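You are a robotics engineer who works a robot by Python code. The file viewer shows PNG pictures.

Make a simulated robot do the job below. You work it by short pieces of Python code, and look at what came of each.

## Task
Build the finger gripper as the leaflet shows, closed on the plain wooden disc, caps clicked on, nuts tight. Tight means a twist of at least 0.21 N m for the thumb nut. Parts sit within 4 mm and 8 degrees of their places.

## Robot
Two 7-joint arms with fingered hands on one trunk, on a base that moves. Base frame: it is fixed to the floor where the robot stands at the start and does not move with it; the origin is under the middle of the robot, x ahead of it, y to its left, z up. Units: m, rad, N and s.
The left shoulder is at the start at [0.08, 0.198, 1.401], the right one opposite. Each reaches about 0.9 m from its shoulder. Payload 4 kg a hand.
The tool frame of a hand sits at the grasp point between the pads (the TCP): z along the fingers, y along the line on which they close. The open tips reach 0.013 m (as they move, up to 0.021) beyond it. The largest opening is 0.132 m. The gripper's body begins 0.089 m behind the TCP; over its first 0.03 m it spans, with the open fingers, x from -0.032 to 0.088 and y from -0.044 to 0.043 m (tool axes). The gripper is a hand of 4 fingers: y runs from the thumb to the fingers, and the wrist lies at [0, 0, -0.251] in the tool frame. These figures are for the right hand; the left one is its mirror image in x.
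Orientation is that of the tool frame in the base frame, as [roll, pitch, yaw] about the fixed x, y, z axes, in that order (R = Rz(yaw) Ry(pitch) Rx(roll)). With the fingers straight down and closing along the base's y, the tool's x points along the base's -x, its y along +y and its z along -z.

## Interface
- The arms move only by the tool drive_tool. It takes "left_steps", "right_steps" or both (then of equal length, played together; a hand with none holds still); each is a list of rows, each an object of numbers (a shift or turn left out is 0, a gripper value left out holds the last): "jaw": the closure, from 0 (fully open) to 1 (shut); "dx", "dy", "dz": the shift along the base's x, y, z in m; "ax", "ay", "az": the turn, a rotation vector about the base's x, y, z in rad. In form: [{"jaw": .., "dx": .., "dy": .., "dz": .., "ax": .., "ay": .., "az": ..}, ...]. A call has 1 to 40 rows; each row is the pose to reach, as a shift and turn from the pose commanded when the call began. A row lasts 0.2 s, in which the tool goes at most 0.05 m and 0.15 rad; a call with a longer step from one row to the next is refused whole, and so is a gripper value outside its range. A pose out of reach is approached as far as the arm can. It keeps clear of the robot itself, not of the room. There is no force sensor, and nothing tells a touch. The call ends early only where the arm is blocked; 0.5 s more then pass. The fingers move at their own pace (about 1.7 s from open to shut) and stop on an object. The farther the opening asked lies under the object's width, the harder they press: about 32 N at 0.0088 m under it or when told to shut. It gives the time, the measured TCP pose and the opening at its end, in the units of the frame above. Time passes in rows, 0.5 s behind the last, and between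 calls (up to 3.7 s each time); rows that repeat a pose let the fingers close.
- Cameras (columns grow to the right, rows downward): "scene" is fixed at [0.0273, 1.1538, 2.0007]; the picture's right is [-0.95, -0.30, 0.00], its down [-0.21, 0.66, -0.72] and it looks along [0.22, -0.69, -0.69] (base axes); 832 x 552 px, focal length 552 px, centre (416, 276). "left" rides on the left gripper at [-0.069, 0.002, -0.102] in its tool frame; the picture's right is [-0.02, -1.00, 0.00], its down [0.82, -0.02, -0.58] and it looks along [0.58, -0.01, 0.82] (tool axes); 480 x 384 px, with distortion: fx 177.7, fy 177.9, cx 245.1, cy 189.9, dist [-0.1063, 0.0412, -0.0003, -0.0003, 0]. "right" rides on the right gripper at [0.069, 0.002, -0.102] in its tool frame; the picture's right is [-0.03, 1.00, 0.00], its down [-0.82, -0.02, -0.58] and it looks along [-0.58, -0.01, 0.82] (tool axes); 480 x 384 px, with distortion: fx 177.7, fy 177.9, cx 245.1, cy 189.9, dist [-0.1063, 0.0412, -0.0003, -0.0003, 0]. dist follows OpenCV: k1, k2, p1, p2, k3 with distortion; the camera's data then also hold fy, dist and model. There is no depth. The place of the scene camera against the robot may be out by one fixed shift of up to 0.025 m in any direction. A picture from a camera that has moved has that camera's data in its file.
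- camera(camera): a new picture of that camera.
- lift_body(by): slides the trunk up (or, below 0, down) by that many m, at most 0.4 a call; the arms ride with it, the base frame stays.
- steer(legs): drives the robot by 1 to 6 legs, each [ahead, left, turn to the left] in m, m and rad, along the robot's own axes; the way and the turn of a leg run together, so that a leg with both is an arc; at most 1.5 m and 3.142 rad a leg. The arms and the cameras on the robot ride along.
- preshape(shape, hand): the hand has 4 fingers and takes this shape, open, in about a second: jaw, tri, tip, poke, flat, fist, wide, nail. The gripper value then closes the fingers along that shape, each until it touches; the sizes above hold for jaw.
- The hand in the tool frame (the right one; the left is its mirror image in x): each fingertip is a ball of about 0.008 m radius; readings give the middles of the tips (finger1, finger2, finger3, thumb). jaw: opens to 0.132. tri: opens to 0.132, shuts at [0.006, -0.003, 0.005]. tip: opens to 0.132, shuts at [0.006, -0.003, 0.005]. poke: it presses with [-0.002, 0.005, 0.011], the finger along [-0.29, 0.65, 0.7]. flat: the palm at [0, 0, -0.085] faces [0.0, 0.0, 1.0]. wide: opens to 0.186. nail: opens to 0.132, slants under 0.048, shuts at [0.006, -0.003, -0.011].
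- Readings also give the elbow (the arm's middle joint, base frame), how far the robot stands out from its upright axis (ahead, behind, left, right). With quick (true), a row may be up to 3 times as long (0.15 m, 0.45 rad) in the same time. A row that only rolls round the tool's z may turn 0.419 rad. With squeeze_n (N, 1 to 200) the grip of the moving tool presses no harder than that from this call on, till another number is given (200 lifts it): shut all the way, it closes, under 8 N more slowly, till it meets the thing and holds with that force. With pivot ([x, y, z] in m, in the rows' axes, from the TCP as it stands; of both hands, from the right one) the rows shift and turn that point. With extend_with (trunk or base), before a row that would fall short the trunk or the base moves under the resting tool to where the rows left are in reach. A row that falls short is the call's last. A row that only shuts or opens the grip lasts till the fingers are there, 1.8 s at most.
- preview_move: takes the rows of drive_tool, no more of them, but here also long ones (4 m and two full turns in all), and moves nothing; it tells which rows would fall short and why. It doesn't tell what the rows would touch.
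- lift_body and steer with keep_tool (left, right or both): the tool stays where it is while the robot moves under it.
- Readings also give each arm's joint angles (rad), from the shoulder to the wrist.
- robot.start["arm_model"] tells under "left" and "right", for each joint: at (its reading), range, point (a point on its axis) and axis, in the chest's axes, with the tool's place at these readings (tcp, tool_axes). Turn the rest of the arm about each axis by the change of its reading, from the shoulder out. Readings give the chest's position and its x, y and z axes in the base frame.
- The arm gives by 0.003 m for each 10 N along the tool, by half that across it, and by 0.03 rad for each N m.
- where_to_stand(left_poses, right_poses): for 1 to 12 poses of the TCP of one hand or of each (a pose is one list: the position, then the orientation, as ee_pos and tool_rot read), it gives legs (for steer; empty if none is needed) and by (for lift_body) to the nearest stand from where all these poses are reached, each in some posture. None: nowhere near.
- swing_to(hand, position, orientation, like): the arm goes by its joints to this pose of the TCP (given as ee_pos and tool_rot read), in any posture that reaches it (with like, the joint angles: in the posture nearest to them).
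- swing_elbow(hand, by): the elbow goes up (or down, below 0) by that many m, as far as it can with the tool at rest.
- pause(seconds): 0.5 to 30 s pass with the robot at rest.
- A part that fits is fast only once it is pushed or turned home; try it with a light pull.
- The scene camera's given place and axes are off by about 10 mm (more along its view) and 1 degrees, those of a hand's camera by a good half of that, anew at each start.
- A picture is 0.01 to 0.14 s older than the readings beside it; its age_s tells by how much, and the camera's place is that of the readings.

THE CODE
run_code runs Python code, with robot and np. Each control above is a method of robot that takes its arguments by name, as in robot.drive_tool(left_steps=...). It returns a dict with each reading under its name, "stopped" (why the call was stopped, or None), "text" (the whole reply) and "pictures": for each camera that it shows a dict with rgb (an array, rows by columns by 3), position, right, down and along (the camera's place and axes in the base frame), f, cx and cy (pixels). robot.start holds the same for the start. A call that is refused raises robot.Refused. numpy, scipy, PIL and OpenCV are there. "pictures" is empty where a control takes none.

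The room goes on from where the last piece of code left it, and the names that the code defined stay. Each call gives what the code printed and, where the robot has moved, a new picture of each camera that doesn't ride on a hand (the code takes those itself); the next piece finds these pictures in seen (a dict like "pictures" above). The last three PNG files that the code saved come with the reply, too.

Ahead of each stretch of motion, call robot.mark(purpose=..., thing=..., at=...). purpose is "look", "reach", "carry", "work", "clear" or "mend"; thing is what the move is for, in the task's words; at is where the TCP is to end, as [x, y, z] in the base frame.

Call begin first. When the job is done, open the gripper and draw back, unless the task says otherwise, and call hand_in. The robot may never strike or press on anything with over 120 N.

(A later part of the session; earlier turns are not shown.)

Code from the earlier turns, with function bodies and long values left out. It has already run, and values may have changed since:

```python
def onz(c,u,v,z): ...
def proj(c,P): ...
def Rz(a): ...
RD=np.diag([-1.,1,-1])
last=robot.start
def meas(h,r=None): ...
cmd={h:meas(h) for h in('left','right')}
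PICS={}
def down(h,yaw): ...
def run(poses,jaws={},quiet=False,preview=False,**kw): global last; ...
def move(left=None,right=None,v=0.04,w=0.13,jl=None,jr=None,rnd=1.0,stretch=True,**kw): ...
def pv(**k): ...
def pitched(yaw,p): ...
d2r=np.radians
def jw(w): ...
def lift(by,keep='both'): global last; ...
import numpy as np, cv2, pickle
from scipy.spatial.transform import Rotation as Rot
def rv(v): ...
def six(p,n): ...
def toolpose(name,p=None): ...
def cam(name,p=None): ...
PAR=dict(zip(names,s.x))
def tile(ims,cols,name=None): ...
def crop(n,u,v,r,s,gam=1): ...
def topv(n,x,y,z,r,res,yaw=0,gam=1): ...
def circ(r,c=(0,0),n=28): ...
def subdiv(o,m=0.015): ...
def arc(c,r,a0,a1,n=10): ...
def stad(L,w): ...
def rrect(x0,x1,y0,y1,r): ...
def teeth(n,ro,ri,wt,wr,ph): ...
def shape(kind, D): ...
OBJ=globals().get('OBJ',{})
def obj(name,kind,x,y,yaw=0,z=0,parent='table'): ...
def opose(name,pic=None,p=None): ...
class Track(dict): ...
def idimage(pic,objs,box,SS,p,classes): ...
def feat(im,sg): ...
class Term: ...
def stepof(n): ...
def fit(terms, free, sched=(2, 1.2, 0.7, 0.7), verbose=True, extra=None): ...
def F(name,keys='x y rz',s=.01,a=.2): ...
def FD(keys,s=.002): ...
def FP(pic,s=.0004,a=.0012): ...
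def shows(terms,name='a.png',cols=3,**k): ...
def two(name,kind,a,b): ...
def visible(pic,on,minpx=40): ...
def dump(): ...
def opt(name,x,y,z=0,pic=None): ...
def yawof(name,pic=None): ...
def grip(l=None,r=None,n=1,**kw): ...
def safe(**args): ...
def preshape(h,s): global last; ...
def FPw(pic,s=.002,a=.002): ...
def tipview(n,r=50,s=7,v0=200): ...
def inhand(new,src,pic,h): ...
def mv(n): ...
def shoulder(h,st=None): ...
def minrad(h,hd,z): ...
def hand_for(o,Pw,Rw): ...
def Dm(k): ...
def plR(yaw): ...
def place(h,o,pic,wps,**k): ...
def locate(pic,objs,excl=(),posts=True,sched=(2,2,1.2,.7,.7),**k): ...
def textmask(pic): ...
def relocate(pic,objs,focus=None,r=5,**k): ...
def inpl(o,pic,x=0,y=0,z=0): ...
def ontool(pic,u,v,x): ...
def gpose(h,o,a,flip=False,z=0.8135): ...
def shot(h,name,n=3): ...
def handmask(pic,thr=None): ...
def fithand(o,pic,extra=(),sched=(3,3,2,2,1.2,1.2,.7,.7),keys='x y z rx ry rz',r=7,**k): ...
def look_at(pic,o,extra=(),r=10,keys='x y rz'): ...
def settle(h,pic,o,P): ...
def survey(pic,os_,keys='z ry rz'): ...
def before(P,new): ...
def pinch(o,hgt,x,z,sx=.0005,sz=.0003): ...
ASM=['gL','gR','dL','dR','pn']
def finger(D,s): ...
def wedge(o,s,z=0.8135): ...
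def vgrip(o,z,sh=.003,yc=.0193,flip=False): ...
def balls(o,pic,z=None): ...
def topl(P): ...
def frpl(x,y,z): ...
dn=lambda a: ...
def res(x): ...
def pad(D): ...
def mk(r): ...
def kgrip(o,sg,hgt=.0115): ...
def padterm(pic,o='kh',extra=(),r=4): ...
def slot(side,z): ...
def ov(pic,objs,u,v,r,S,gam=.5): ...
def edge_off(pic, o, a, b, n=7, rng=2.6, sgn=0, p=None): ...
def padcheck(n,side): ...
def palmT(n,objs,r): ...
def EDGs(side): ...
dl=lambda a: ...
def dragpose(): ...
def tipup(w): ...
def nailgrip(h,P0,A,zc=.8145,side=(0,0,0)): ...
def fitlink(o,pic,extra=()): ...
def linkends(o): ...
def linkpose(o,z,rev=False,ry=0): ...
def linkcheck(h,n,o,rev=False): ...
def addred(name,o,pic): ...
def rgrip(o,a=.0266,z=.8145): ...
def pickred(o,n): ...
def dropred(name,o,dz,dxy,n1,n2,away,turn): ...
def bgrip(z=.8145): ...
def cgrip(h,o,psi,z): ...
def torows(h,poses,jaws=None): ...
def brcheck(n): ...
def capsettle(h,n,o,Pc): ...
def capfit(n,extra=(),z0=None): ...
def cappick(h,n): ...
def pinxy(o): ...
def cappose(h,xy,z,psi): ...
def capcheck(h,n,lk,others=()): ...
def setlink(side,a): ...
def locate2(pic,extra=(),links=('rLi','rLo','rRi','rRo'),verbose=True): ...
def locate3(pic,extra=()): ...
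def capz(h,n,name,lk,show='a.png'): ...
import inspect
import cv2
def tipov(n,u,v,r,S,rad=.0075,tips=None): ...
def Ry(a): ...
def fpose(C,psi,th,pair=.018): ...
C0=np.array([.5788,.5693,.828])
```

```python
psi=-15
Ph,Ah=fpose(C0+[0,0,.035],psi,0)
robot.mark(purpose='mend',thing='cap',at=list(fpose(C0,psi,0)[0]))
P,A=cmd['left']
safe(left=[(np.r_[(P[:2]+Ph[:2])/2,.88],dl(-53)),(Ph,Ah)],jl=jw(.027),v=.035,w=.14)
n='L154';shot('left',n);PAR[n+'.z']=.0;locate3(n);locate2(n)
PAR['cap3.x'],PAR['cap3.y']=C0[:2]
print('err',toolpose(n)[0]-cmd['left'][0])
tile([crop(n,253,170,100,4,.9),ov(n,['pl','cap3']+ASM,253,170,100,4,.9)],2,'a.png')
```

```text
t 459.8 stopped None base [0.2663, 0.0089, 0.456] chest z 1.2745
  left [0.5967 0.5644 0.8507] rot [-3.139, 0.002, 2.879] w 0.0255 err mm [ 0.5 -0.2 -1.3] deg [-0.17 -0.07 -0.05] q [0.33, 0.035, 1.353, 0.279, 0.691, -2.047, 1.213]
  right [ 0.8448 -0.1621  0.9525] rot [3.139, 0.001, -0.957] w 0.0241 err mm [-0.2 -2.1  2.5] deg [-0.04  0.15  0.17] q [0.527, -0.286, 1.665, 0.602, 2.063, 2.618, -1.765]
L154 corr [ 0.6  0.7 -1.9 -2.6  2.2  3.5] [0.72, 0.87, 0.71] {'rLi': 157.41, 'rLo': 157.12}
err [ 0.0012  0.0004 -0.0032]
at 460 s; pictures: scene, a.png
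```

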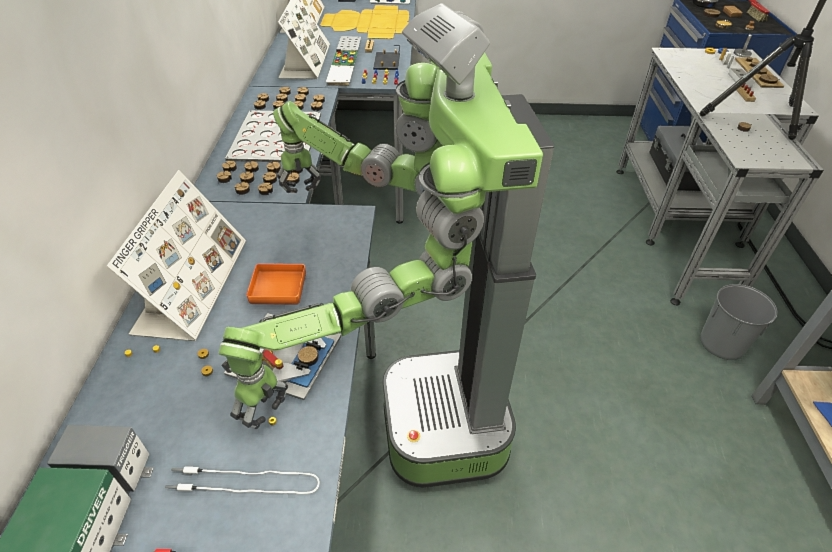

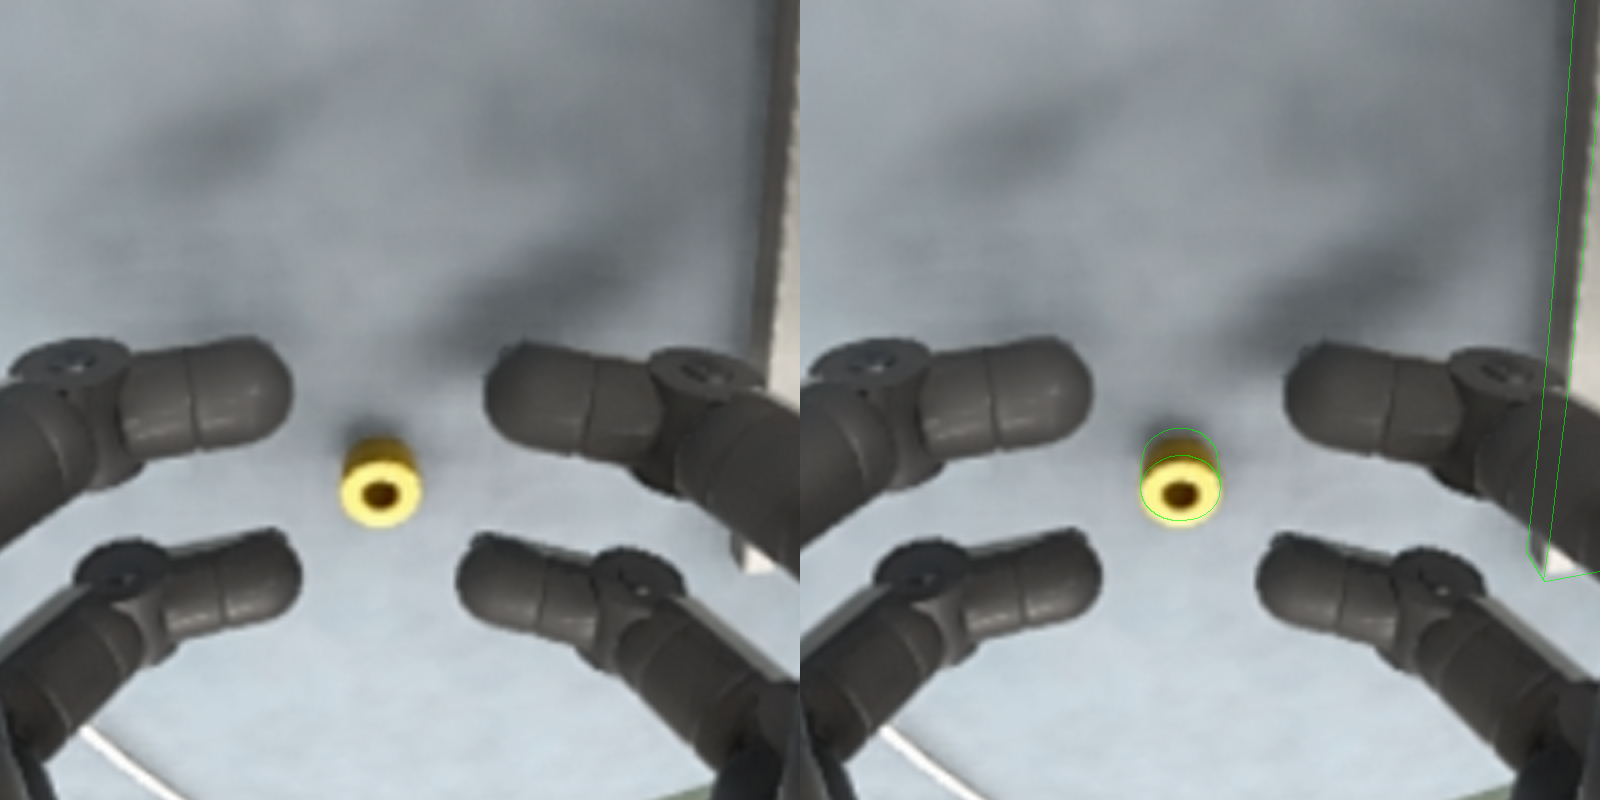

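```python
for k in 'x y z rx ry rz'.split(): PAR['L154.'+k]=0
t=look_at('L154','cap3',keys='x y')
C0=np.r_[opt('cap3',0,0)[:2],.8202+.0088]
Pc,Ac=fpose(C0,psi,0);print(Pc,cmd['left'][0])
move(left=[(Pc+[0,0,.008],Ac),(Pc,Ac)],v=.015)
e,t=capsettle('left','L155','cap3',Pc)
tile([tipov('L155',253,205,45,9),t.show(S=10)],2,'a.png')
```

```text
cap3 [576.8 568.7] yaw -10.7 dz -2.4 q 0.40
[0.5942 0.5641 0.818 ] [0.5967 0.5644 0.8483]
t 461.0 stopped None base [0.2663, 0.0089, 0.456] chest z 1.2745
  left [0.5935 0.5651 0.8215] rot [-3.138, 0.0, 2.881] w 0.0255 err mm [-0.7  1.   3.5] deg [-0.2   0.05  0.07] q [0.333, 0.03, 1.283, 0.297, 0.648, -1.967, 1.168]
  right [ 0.8448 -0.162   0.9524] rot [3.139, 0.001, -0.957] w 0.0241 err mm [-0.2 -2.   2.4] deg [-0.04  0.15  0.17] q [0.527, -0.286, 1.665, 0.602, 2.063, 2.618, -1.765]
tcp-aim [ 0.7 -0.4  1.1] in hand [-18.7   0.2   1.1] [0.5935 0.5651 0.8215] [[-0.0181, 0.0218, -0.0103], [0.0187, 0.0206, -0.0102], [0.0184, -0.0213, -0.0104], [-0.0196, -0.0224, -0.01]]
at 461 s; pictures: scene, a.png
```

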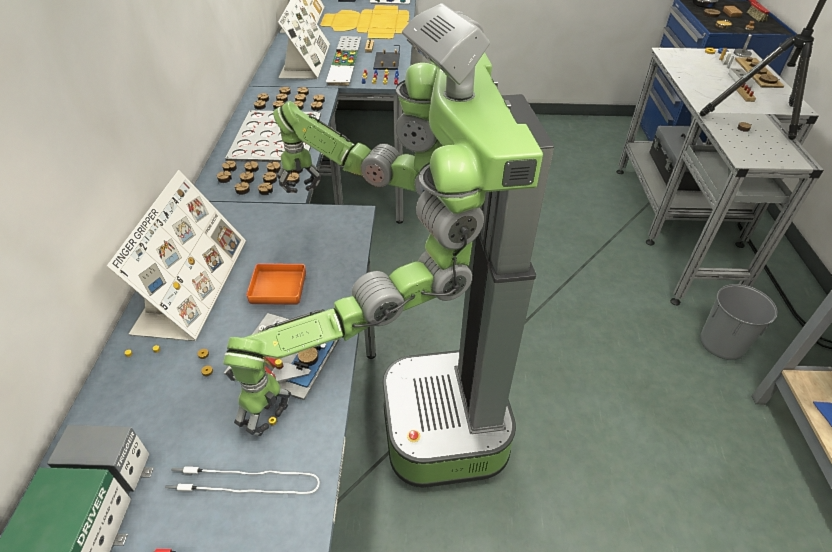

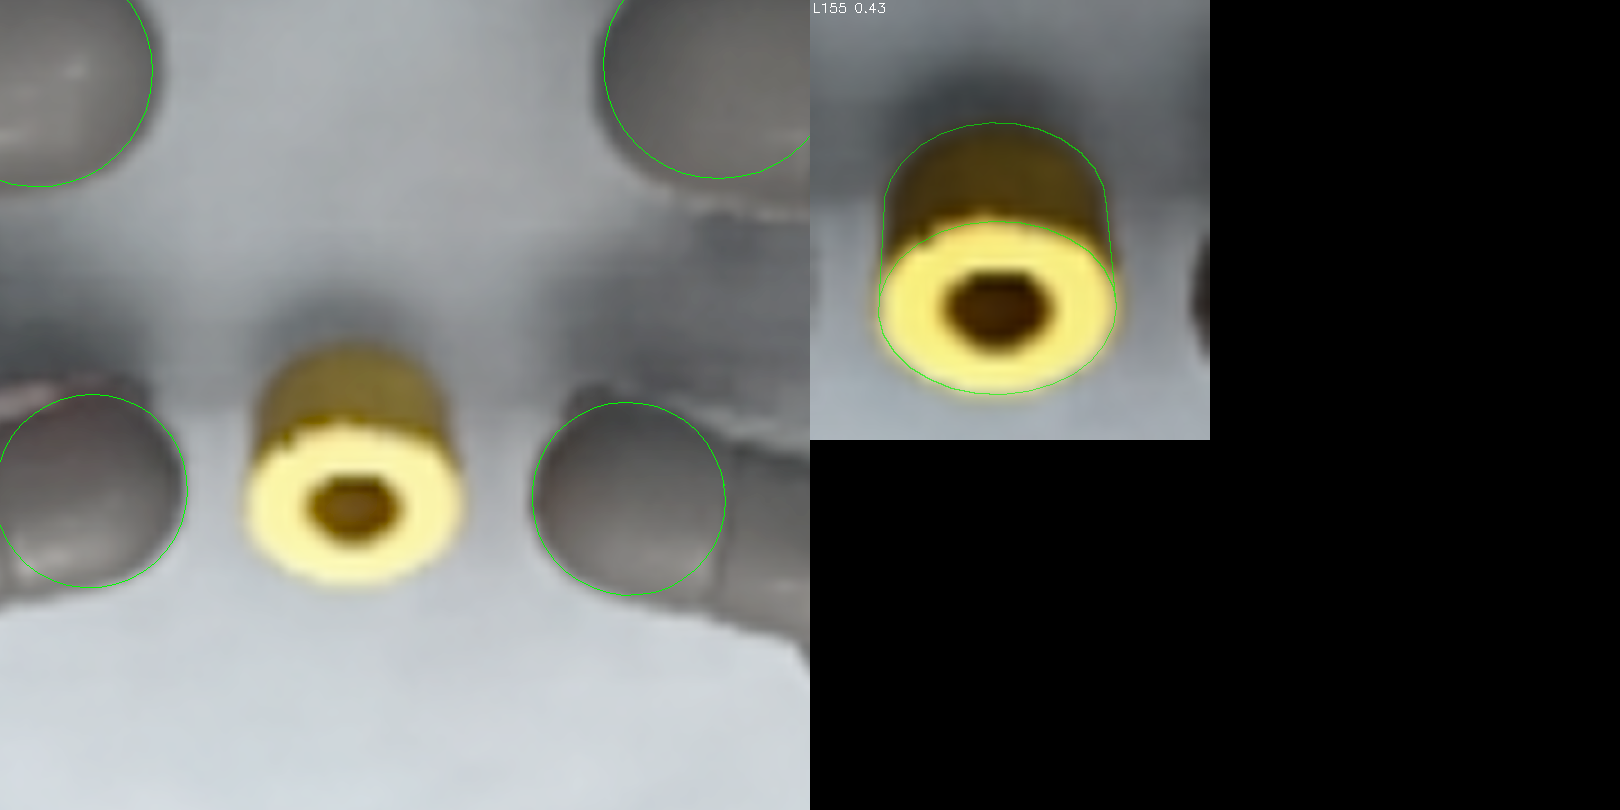

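```python
u=np.array([np.cos(d2r(psi)),np.sin(d2r(psi)),0])
P,A=cmd['left'];run({'left':[(P-.0015*u+[0,0,-.0033],A)]},quiet=True)
n='L156';shot('left',n);print(PICS[n]['P'],last['left_fingertips'])
PAR[n+'.z']=.8174-PICS[n]['P'][2]
t=Term(n,'cap3',r=5,dil=3);fit([t],{n+'.x':(0,.003),n+'.y':(0,.003)},sched=(3,2,1.2,.7,.7),verbose=0);inhand('ch','cap3',n,'left');print(np.round(six(PAR,'ch')[:3]*1e3,1))
tile([tipov(n,253,205,45,9),t.show(S=10)],2,'a.png')
```

```text
[0.5939 0.564  0.8185] [[-0.0181, 0.0218, -0.0103], [0.0187, 0.0206, -0.0102], [0.0184, -0.0213, -0.0104], [-0.0196, -0.0224, -0.01]]
[-18.4   0.7   2.8]
at 462 s; pictures: scene, a.png
```

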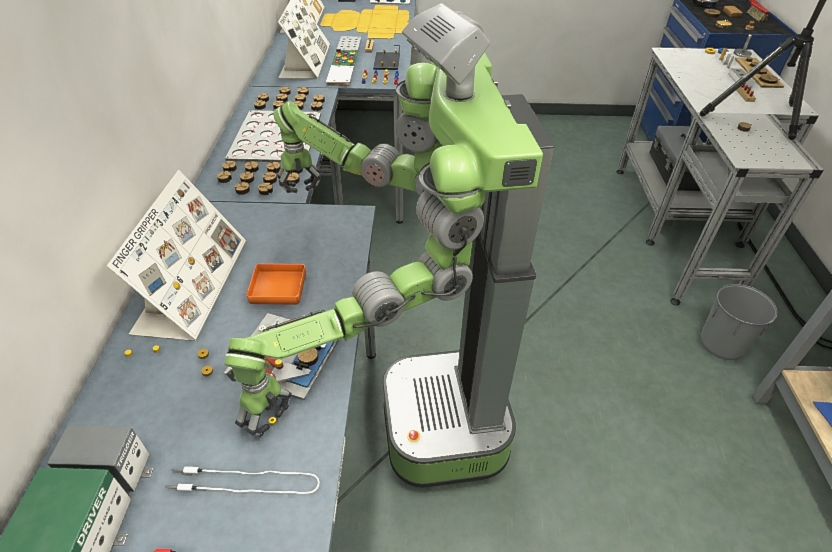

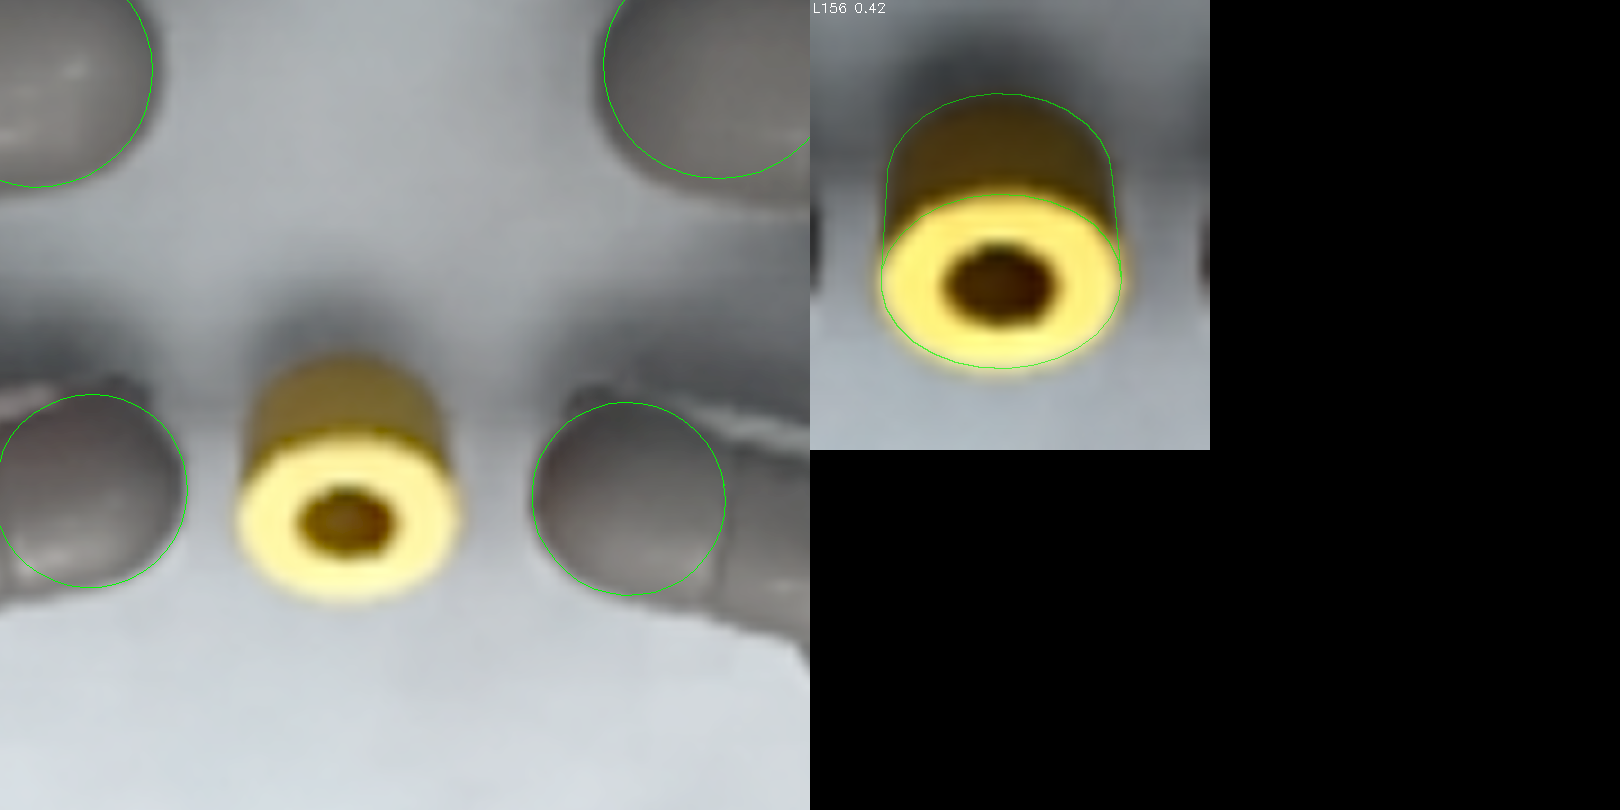

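```python
P,A=cmd['left'];P=P.copy();P[2]=.8178;cmd['left']=(P,A)
Cb=P+A@np.array([.018,0,-.011]);print(Cb)
grip(l=1.,n=4,squeeze_n=5,quiet=True);print(last['left_fingertips'],last['left_width'])
def tiltrows(C,t0,t1,z0,zm,z1,n):
    out=[]
    for k in range(1,n+1):
        s=k/n;f=s*s*(3-2*s)*.5+s*.5
        z=np.interp(s,[0,.15,.75,1],[z0,zm,zm,z1]);out.append(fpose(np.r_[C[:2],.8202+z],psi,t0+(t1-t0)*f))
    return out
run({'left':tiltrows(Cb,0,70,.0086,.014,.0125,13)})
print(last['left_fingertips'])
P,A=meas('left');print('ball',P+A@np.array([.018,0,-.011]))
shot('left','L157');shot('scene','S157',4)
tile([tipov('L157',253,205,45,9),crop('S157',280,420,27,15,.8)],2,'a.png')
```

```text
[0.5754 0.5691 0.8288]
[[-0.0181, 0.0042, -0.0114], [0.018, 0.0144, -0.0114], [0.0178, -0.0145, -0.0109], [-0.0188, -0.0081, -0.0116]] 0.0036
t 466.7 stopped None base [0.2663, 0.0089, 0.456] chest z 1.2745
  left [0.5911 0.5669 0.8455] rot [-3.126, 1.217, 2.893] w 0.0035 err mm [-0.2  2.  -0.4] deg [-0.23  0.34 -0.08] q [0.852, -0.162, 1.114, 0.384, 1.789, -1.798, 0.344]
  right [ 0.8447 -0.1616  0.9526] rot [3.139, 0.001, -0.957] w 0.0241 err mm [-0.3 -1.6  2.6] deg [-0.04  0.15  0.17] q [0.527, -0.284, 1.663, 0.6, 2.063, 2.618, -1.763]
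[[-0.0181, 0.0042, -0.0114], [0.0182, 0.014, -0.011], [0.0178, -0.0145, -0.0109], [-0.0188, -0.0081, -0.0116]]
ball [0.5751 0.5711 0.8324]
at 467 s; pictures: scene, a.png
```

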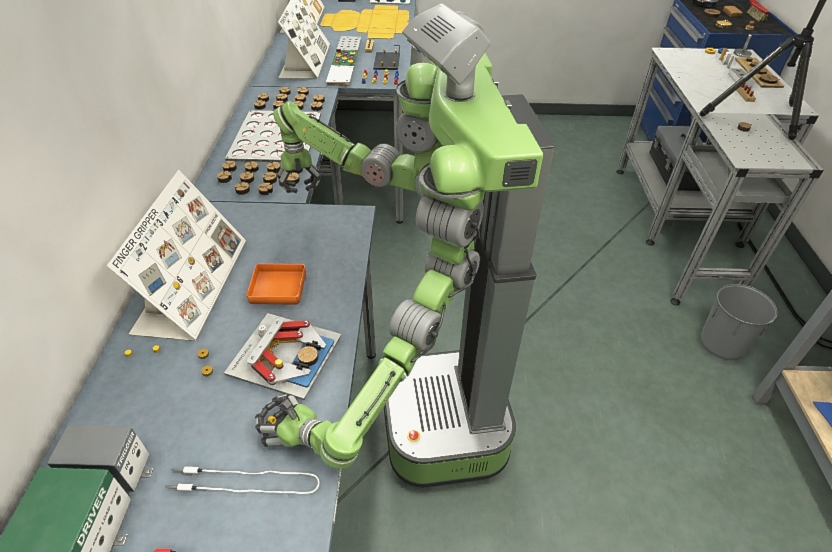

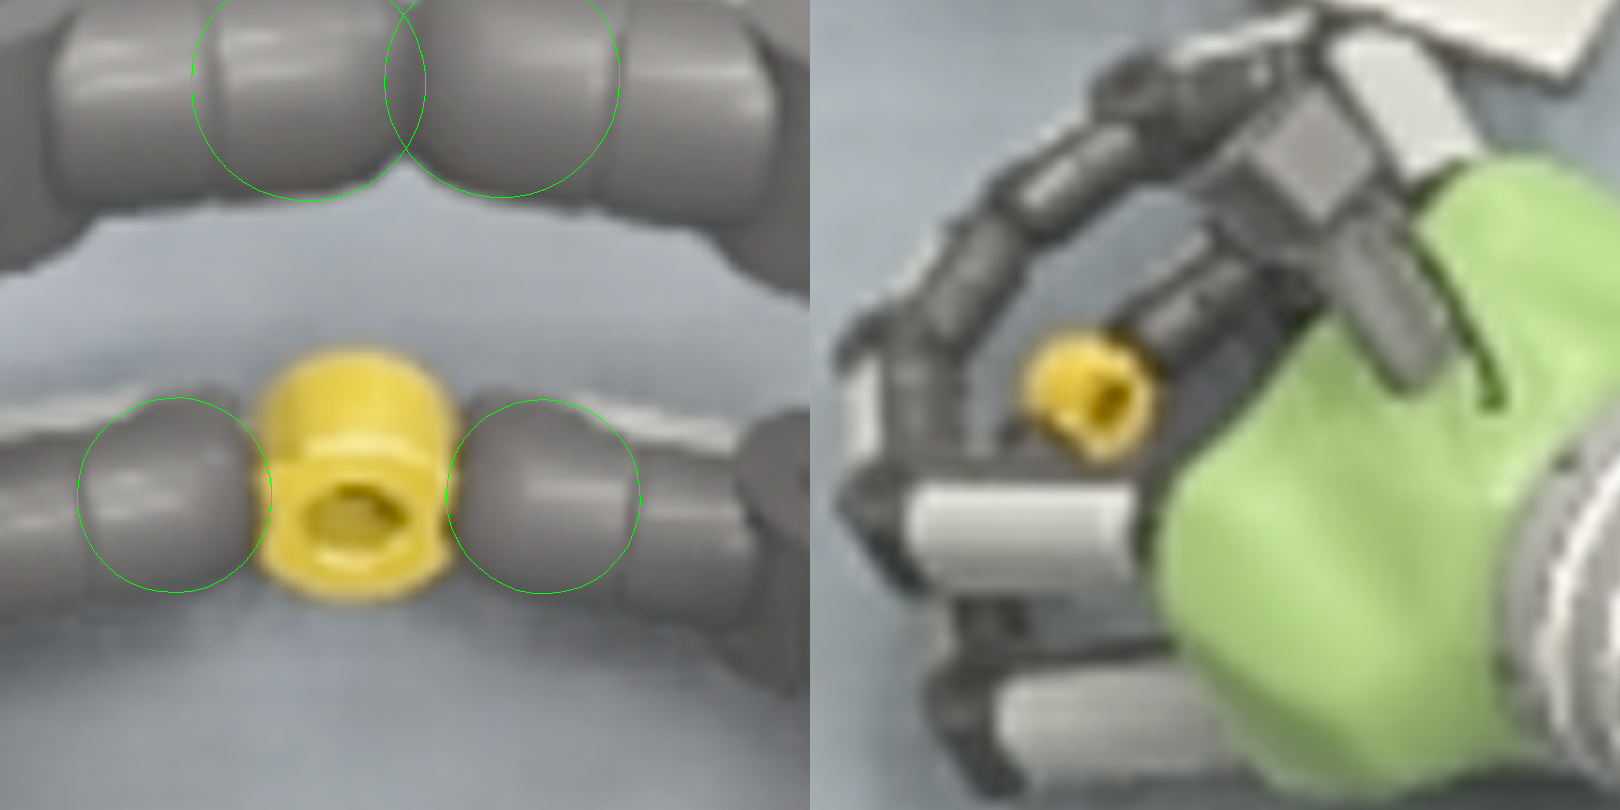

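```python
Pq,Aq=fpose(np.r_[Cb[:2],.8202+.0100],psi,70)
run({'left':[(Pq,Aq)]*4},{'left':[1,1,jw(.022),jw(.022)]})
P,A=meas('left');print('ball',P+A@np.array([.018,0,-.011]),last['left_fingertips'])
shot('left','L158');shot('scene','S158',4)
tile([tipov('L158',253,205,45,9),crop('S158',280,420,27,15,.8)],2,'a.png')
```

```text
t 468.2 stopped None base [0.2663, 0.0089, 0.456] chest z 1.2745
  left [0.5914 0.5656 0.8444] rot [-3.125, 1.217, 2.893] w 0.0207 err mm [0.1 0.7 1. ] deg [-0.25  0.34 -0.14] q [0.852, -0.157, 1.107, 0.382, 1.787, -1.796, 0.34]
  right [ 0.8447 -0.1618  0.9526] rot [3.139, 0.001, -0.957] w 0.0241 err mm [-0.3 -1.8  2.6] deg [-0.04  0.15  0.17] q [0.527, -0.284, 1.663, 0.6, 2.063, 2.618, -1.763]
ball [0.5754 0.5698 0.8313] [[-0.0176, 0.0186, -0.0108], [0.0179, 0.0198, -0.0115], [0.0175, -0.0191, -0.011], [-0.0194, -0.0199, -0.0107]]
at 468 s; pictures: scene, a.png
```

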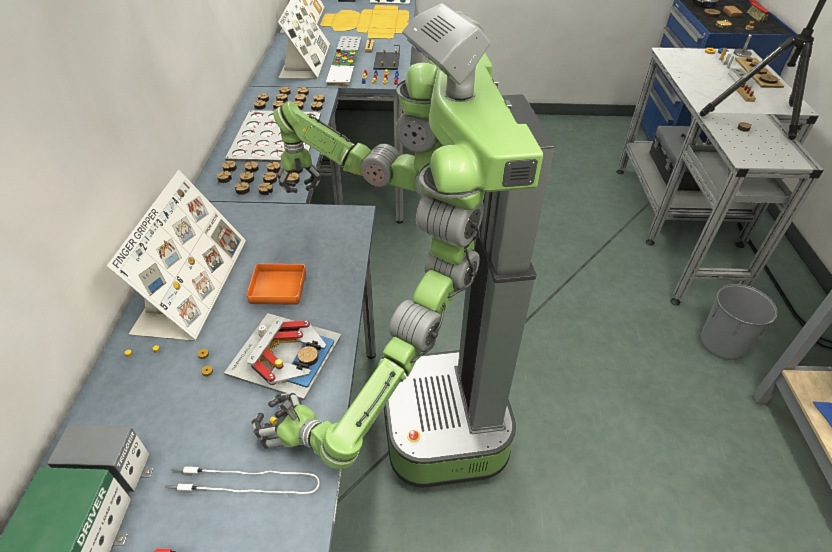

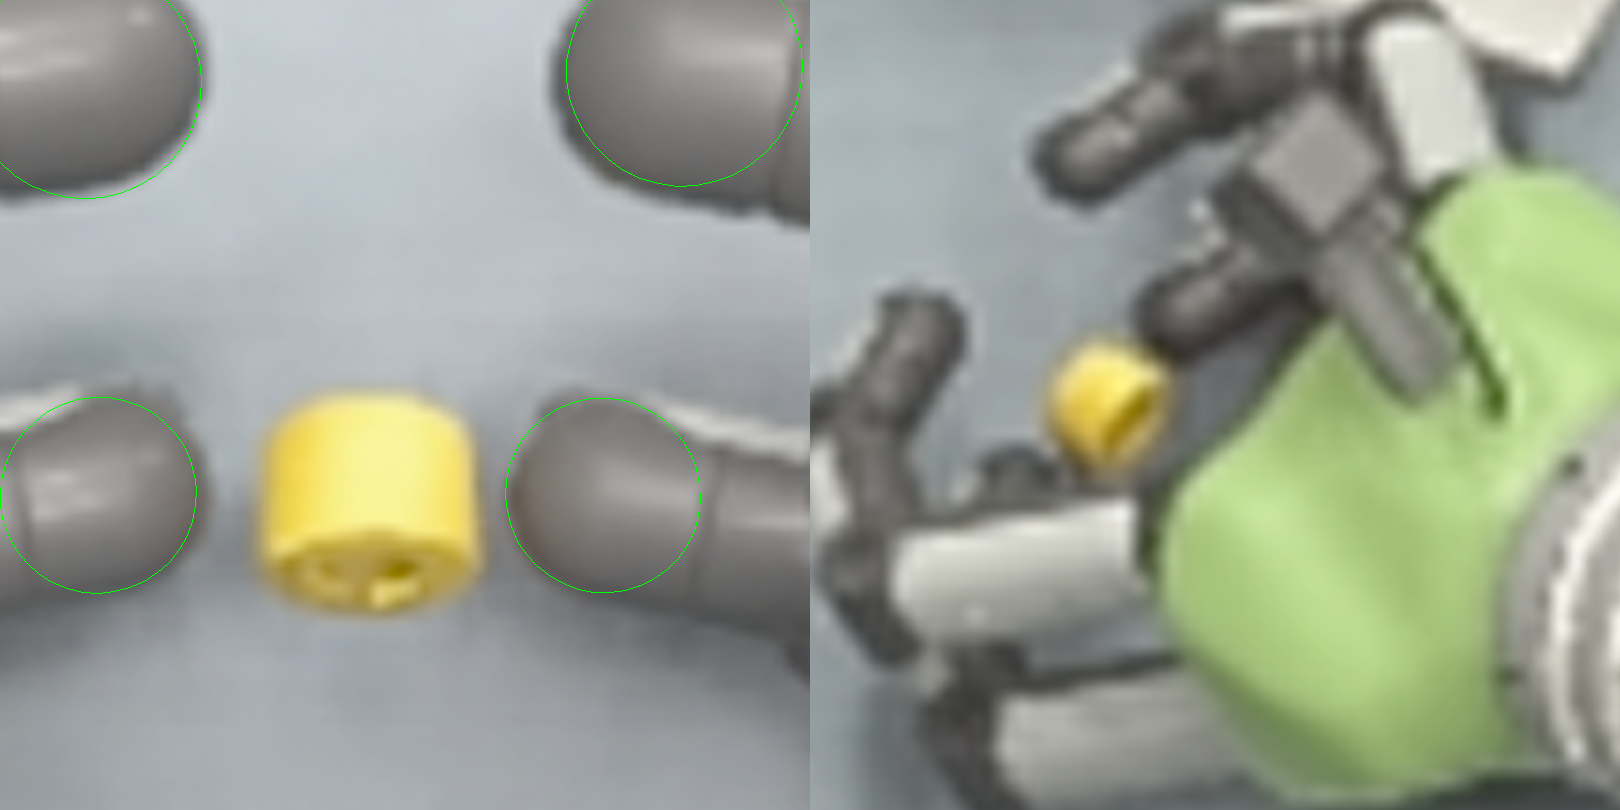

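```python
rows=tiltrows(Cb,70,0,.0100,.0115,.0090,11)
run({'left':rows},{'left':[jw(.027)]*len(rows)})
P,A=meas('left');print('ball',P+A@np.array([.018,0,-.011]),last['left_fingertips'])
n='L159';shot('left',n)
obj('cs','cap',*(Cb[:2]-.00535*u[:2]),d2r(psi),.8284) if 'cs' not in OBJ else None
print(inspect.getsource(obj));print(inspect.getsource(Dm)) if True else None
tile([tipov(n,253,205,45,9)],1,'a.png')
```

```text
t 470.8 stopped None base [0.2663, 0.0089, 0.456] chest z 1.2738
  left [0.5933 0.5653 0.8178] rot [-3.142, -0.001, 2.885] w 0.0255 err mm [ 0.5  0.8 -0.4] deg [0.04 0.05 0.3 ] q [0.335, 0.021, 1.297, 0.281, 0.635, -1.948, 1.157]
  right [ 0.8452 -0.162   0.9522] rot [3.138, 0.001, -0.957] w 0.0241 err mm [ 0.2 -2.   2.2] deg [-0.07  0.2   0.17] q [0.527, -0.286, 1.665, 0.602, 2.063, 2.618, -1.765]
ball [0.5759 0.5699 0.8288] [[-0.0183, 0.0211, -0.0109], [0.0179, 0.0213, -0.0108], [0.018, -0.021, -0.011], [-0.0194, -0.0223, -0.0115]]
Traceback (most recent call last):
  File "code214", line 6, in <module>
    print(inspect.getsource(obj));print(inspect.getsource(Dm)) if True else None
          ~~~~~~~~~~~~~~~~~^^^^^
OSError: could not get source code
at 471 s; pictures: scene
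```

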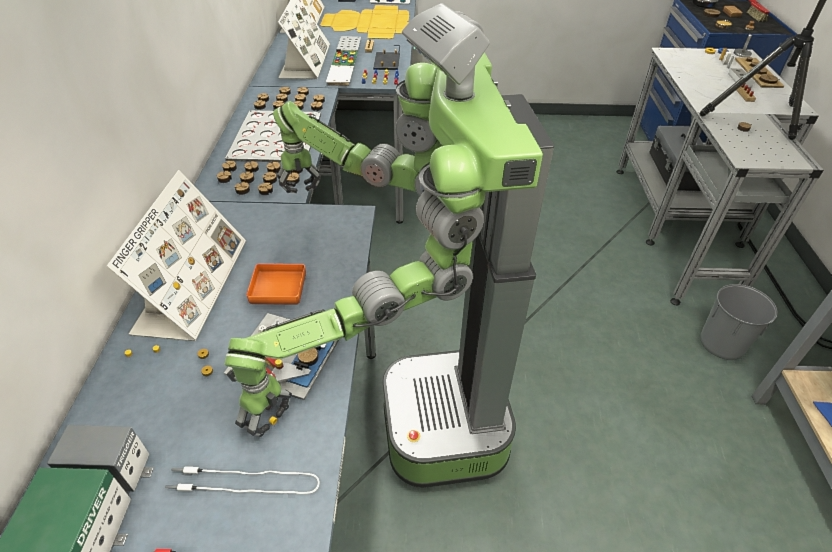

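```python
def cylov(o,n,C,ax,u0,v0,r,S,rad=.0082,h=.0107):
    c=cam(n);ax=np.array(ax)/np.linalg.norm(ax);a=np.cross(ax,[.1,.2,1]);a/=np.linalg.norm(a);b=np.cross(ax,a)
    for s in(-.5,.5):
        pts=np.array([proj(c,C+ax*h*s+rad*(a*np.cos(t)+b*np.sin(t))) for t in np.linspace(0,6.3,40)]).reshape(-1,2)
        cv2.polylines(o,[((pts-[u0-r,v0-r])*S).astype(np.int32)],True,(255,0,0),1)
    return o
P,A=toolpose(n);Cm=P+A@np.array([.018,0,-.011]);Cm[2]=.8284
tile([cylov(tipov(n,253,205,45,12),n,Cm,u,253,205,45,12)],1,'a.png')
```

```text
at 471 s; pictures: a.png
```

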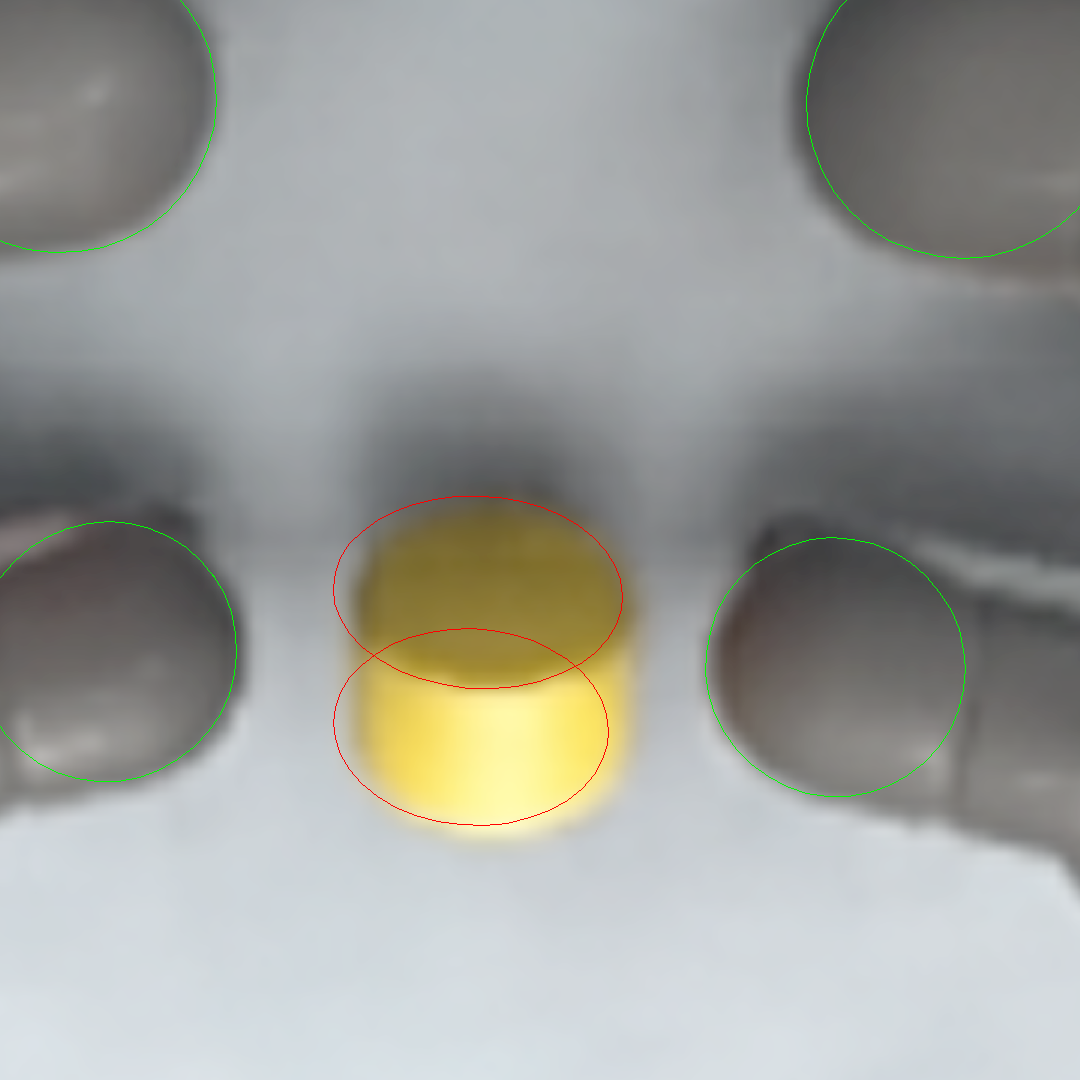

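```python
grip(l=1.,n=4,squeeze_n=5,quiet=True);print(last['left_fingertips'],last['left_width'])
rows=tiltrows(Cb,0,62,.009,.013,.0095,11)
run({'left':rows},quiet=True);shot('left','L160');print(last['left_fingertips'])
P,A=meas('left');print('ball',P+A@np.array([.018,0,-.011]))
tile([tipov('L160',253,205,45,9)],1,'a.png')
```

```text
[[-0.0186, 0.0041, -0.0104], [0.0183, 0.0143, -0.0113], [0.0178, -0.0146, -0.0107], [-0.0188, -0.0081, -0.0109]] 0.0044
[[-0.0186, 0.0041, -0.0104], [0.0183, 0.0143, -0.0113], [0.0178, -0.0146, -0.0107], [-0.0188, -0.0081, -0.0109]]
ball [0.5754 0.5706 0.8292]
at 476 s; pictures: scene, a.png
```

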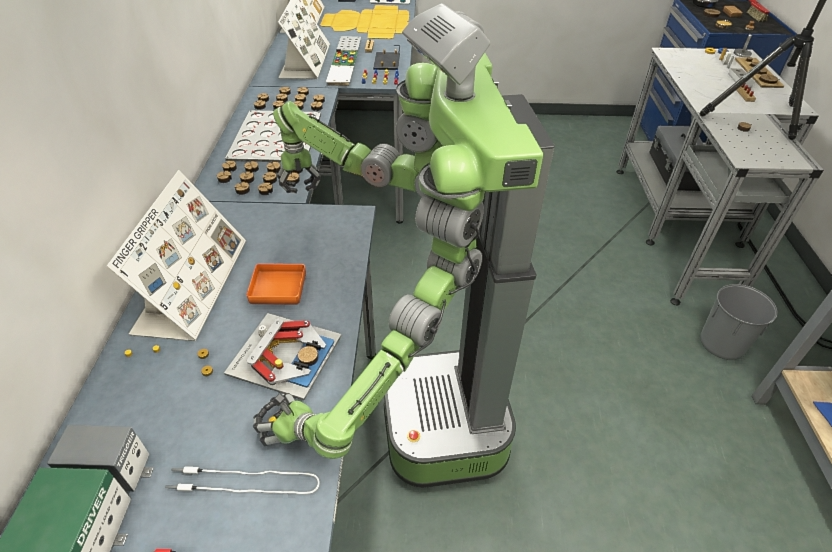

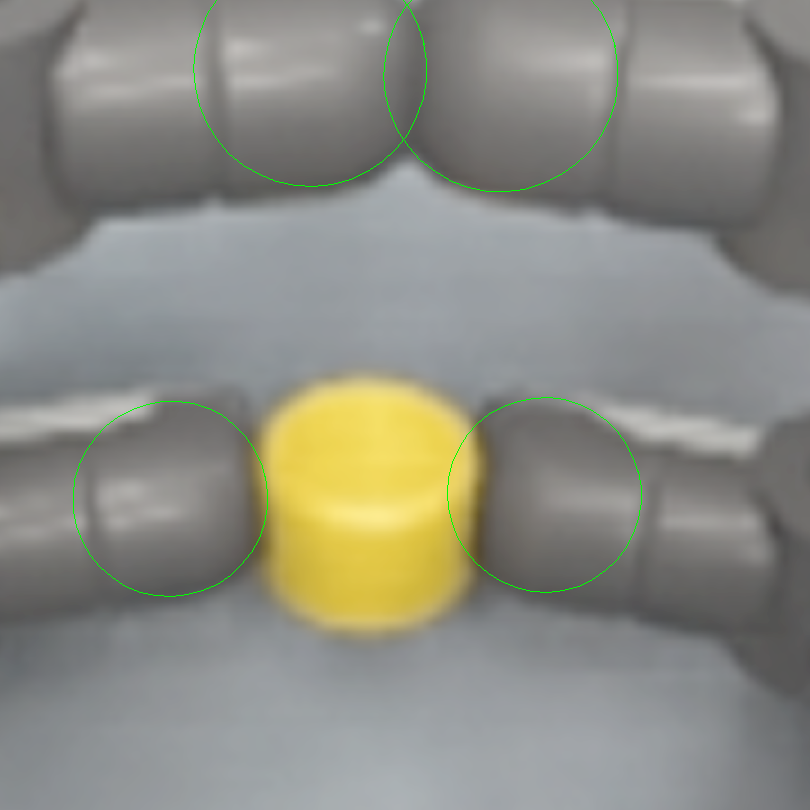

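```python
grip(l=jw(.027),n=2,quiet=True);shot('left','L161')
PAR['cap3.x'],PAR['cap3.y']=Cb[:2]-.004*u[:2]+[0,.0005]
Pc,Ac=cgrip('left','cap3',-91.4,.8178)
W=[fpose(np.r_[Cb[:2],.8202+.025],psi,52),fpose(np.r_[Cb[:2]+[0,.012],.8202+.036],-50,22),(Pc+[0,0,.022],Ac)]
print(pv(left=W,v=.03,w=.14))
tile([tipov('L161',253,205,45,9)],1,'a.png')
```

```text
every row is in reach
at 477 s; pictures: scene, a.png
```

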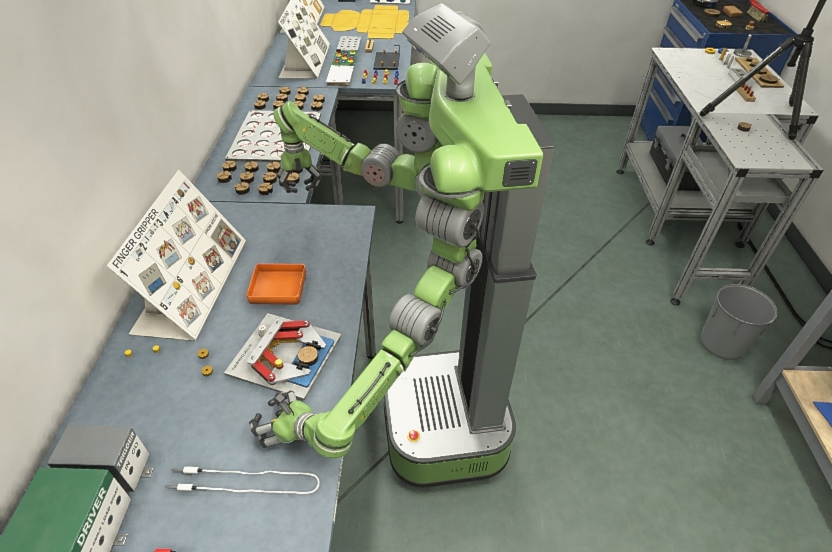

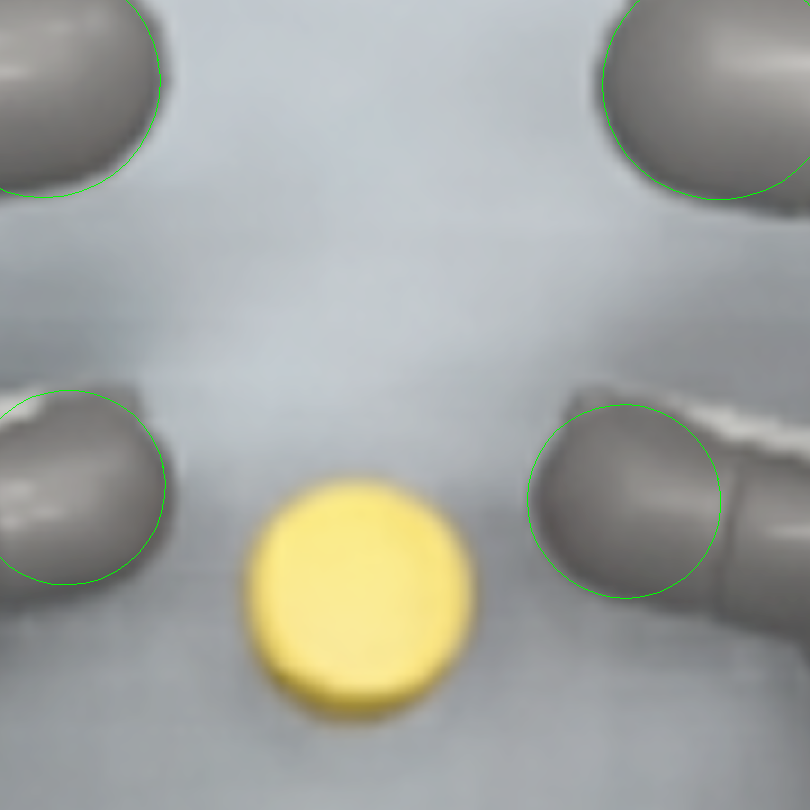

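```python
cm=cmd['left'];t=look_at('L161','cap3',keys='x y');cmd['left']=cm
Pc,Ac=cgrip('left','cap3',-91.4,.8178);W[-1]=(Pc+[0,0,.02],Ac)
robot.mark(purpose='mend',thing='cap',at=list(Pc))
safe(left=W,v=.03,w=.14)
shot('left','L162');t=look_at('L162','cap3',keys='x y')
Pc,Ac=cgrip('left','cap3',-91.4,.8175);print(Pc,cmd['left'][0],PICS['L162']['P'])
tile([tipov('L162',253,170,45,9),t.show(S=10)],2,'a.png')
```

```text
cap3 [568.4 571.8] yaw -10.7 dz 1.3 q 0.90
t 480.4 stopped None base [0.2663, 0.0089, 0.456] chest z 1.2734
  left [0.5707 0.5904 0.8373] rot [3.141, 0.0, 1.55] w 0.0264 err mm [ 1.8  0.6 -0.5] deg [-0.   -0.03  0.21] q [0.407, 0.049, 1.119, 0.576, 0.757, -2.164, -0.129]
  right [ 0.8449 -0.162   0.9524] rot [3.139, 0.001, -0.957] w 0.0241 err mm [-0.1 -2.   2.4] deg [-0.04  0.15  0.17] q [0.527, -0.286, 1.665, 0.602, 2.063, 2.618, -1.765]
cap3 [568.4 572. ] yaw -10.7 dz 0.6 q 0.86
[0.5689 0.59   0.8175] [0.5707 0.5904 0.8379] [0.5707 0.5904 0.8373]
at 480 s; pictures: scene, a.png
```

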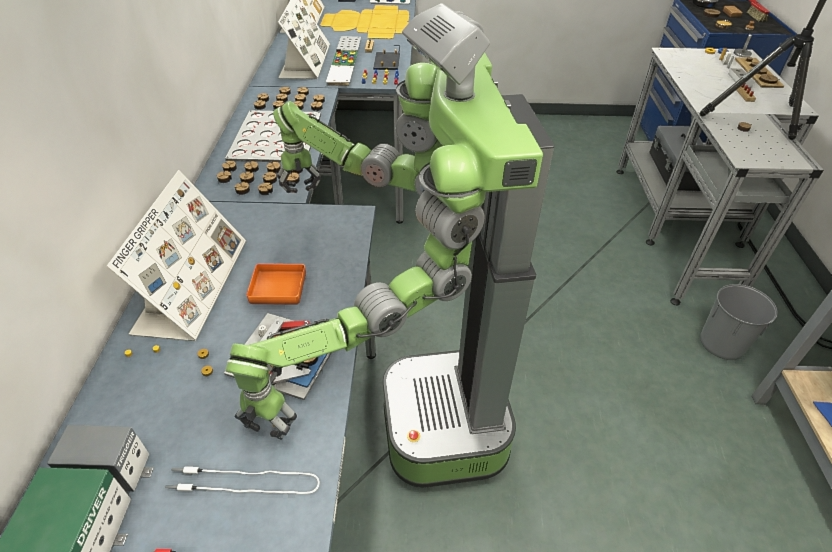

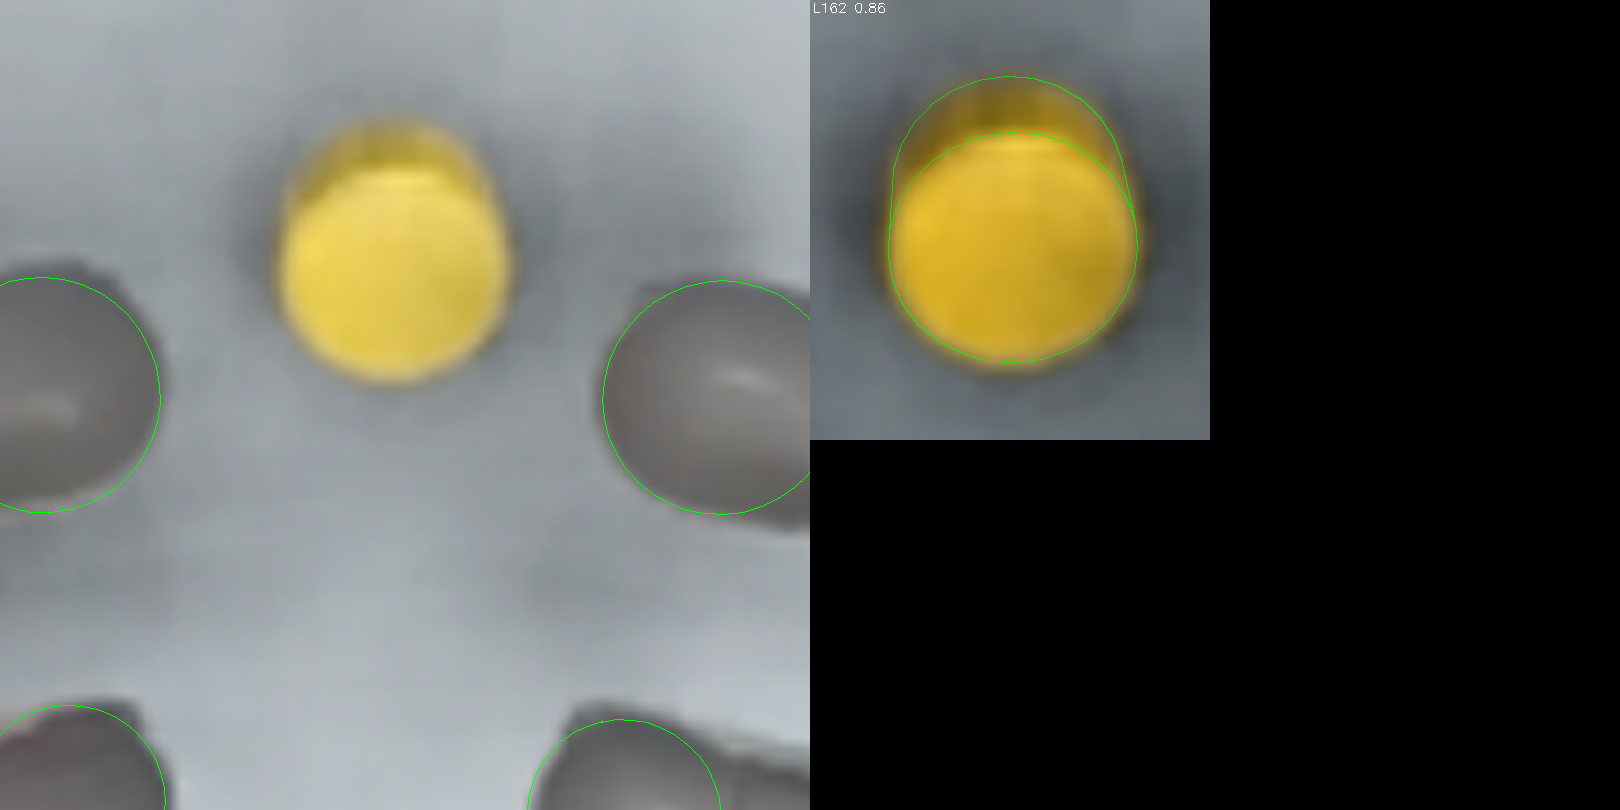

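```python
Pc=Pc+[0,-.0005,0]
move(left=[(Pc+[0,0,.008],Ac),(Pc,Ac)],v=.012,quiet=True)
e,t=capsettle('left','L163','cap3',Pc)
ih=six(PAR,'ch')[:3]*1e3
if abs(ih[0]-17.8)<1 and abs(ih[1])<1.5 and ih[2]>1.8: t=cappick('left','L164')
```

```text
tcp-aim [-0.7  0.7  0.7] in hand [18.2  0.6  1.9] [0.5674 0.5894 0.818 ] [[-0.018, 0.0212, -0.0114], [0.018, 0.0223, -0.0106], [0.0184, -0.0209, -0.0107], [-0.0187, -0.0223, -0.0111]]
0.0054 [[-0.018, 0.0143, -0.0114], [0.0186, 0.0065, -0.0111], [0.0174, -0.0052, -0.0105], [-0.0194, -0.0136, -0.0108]]
ch L164 [18.14 -0.11  2.04] [1.1 2. ] q 0.90
at 484 s; pictures: scene, a.png
```

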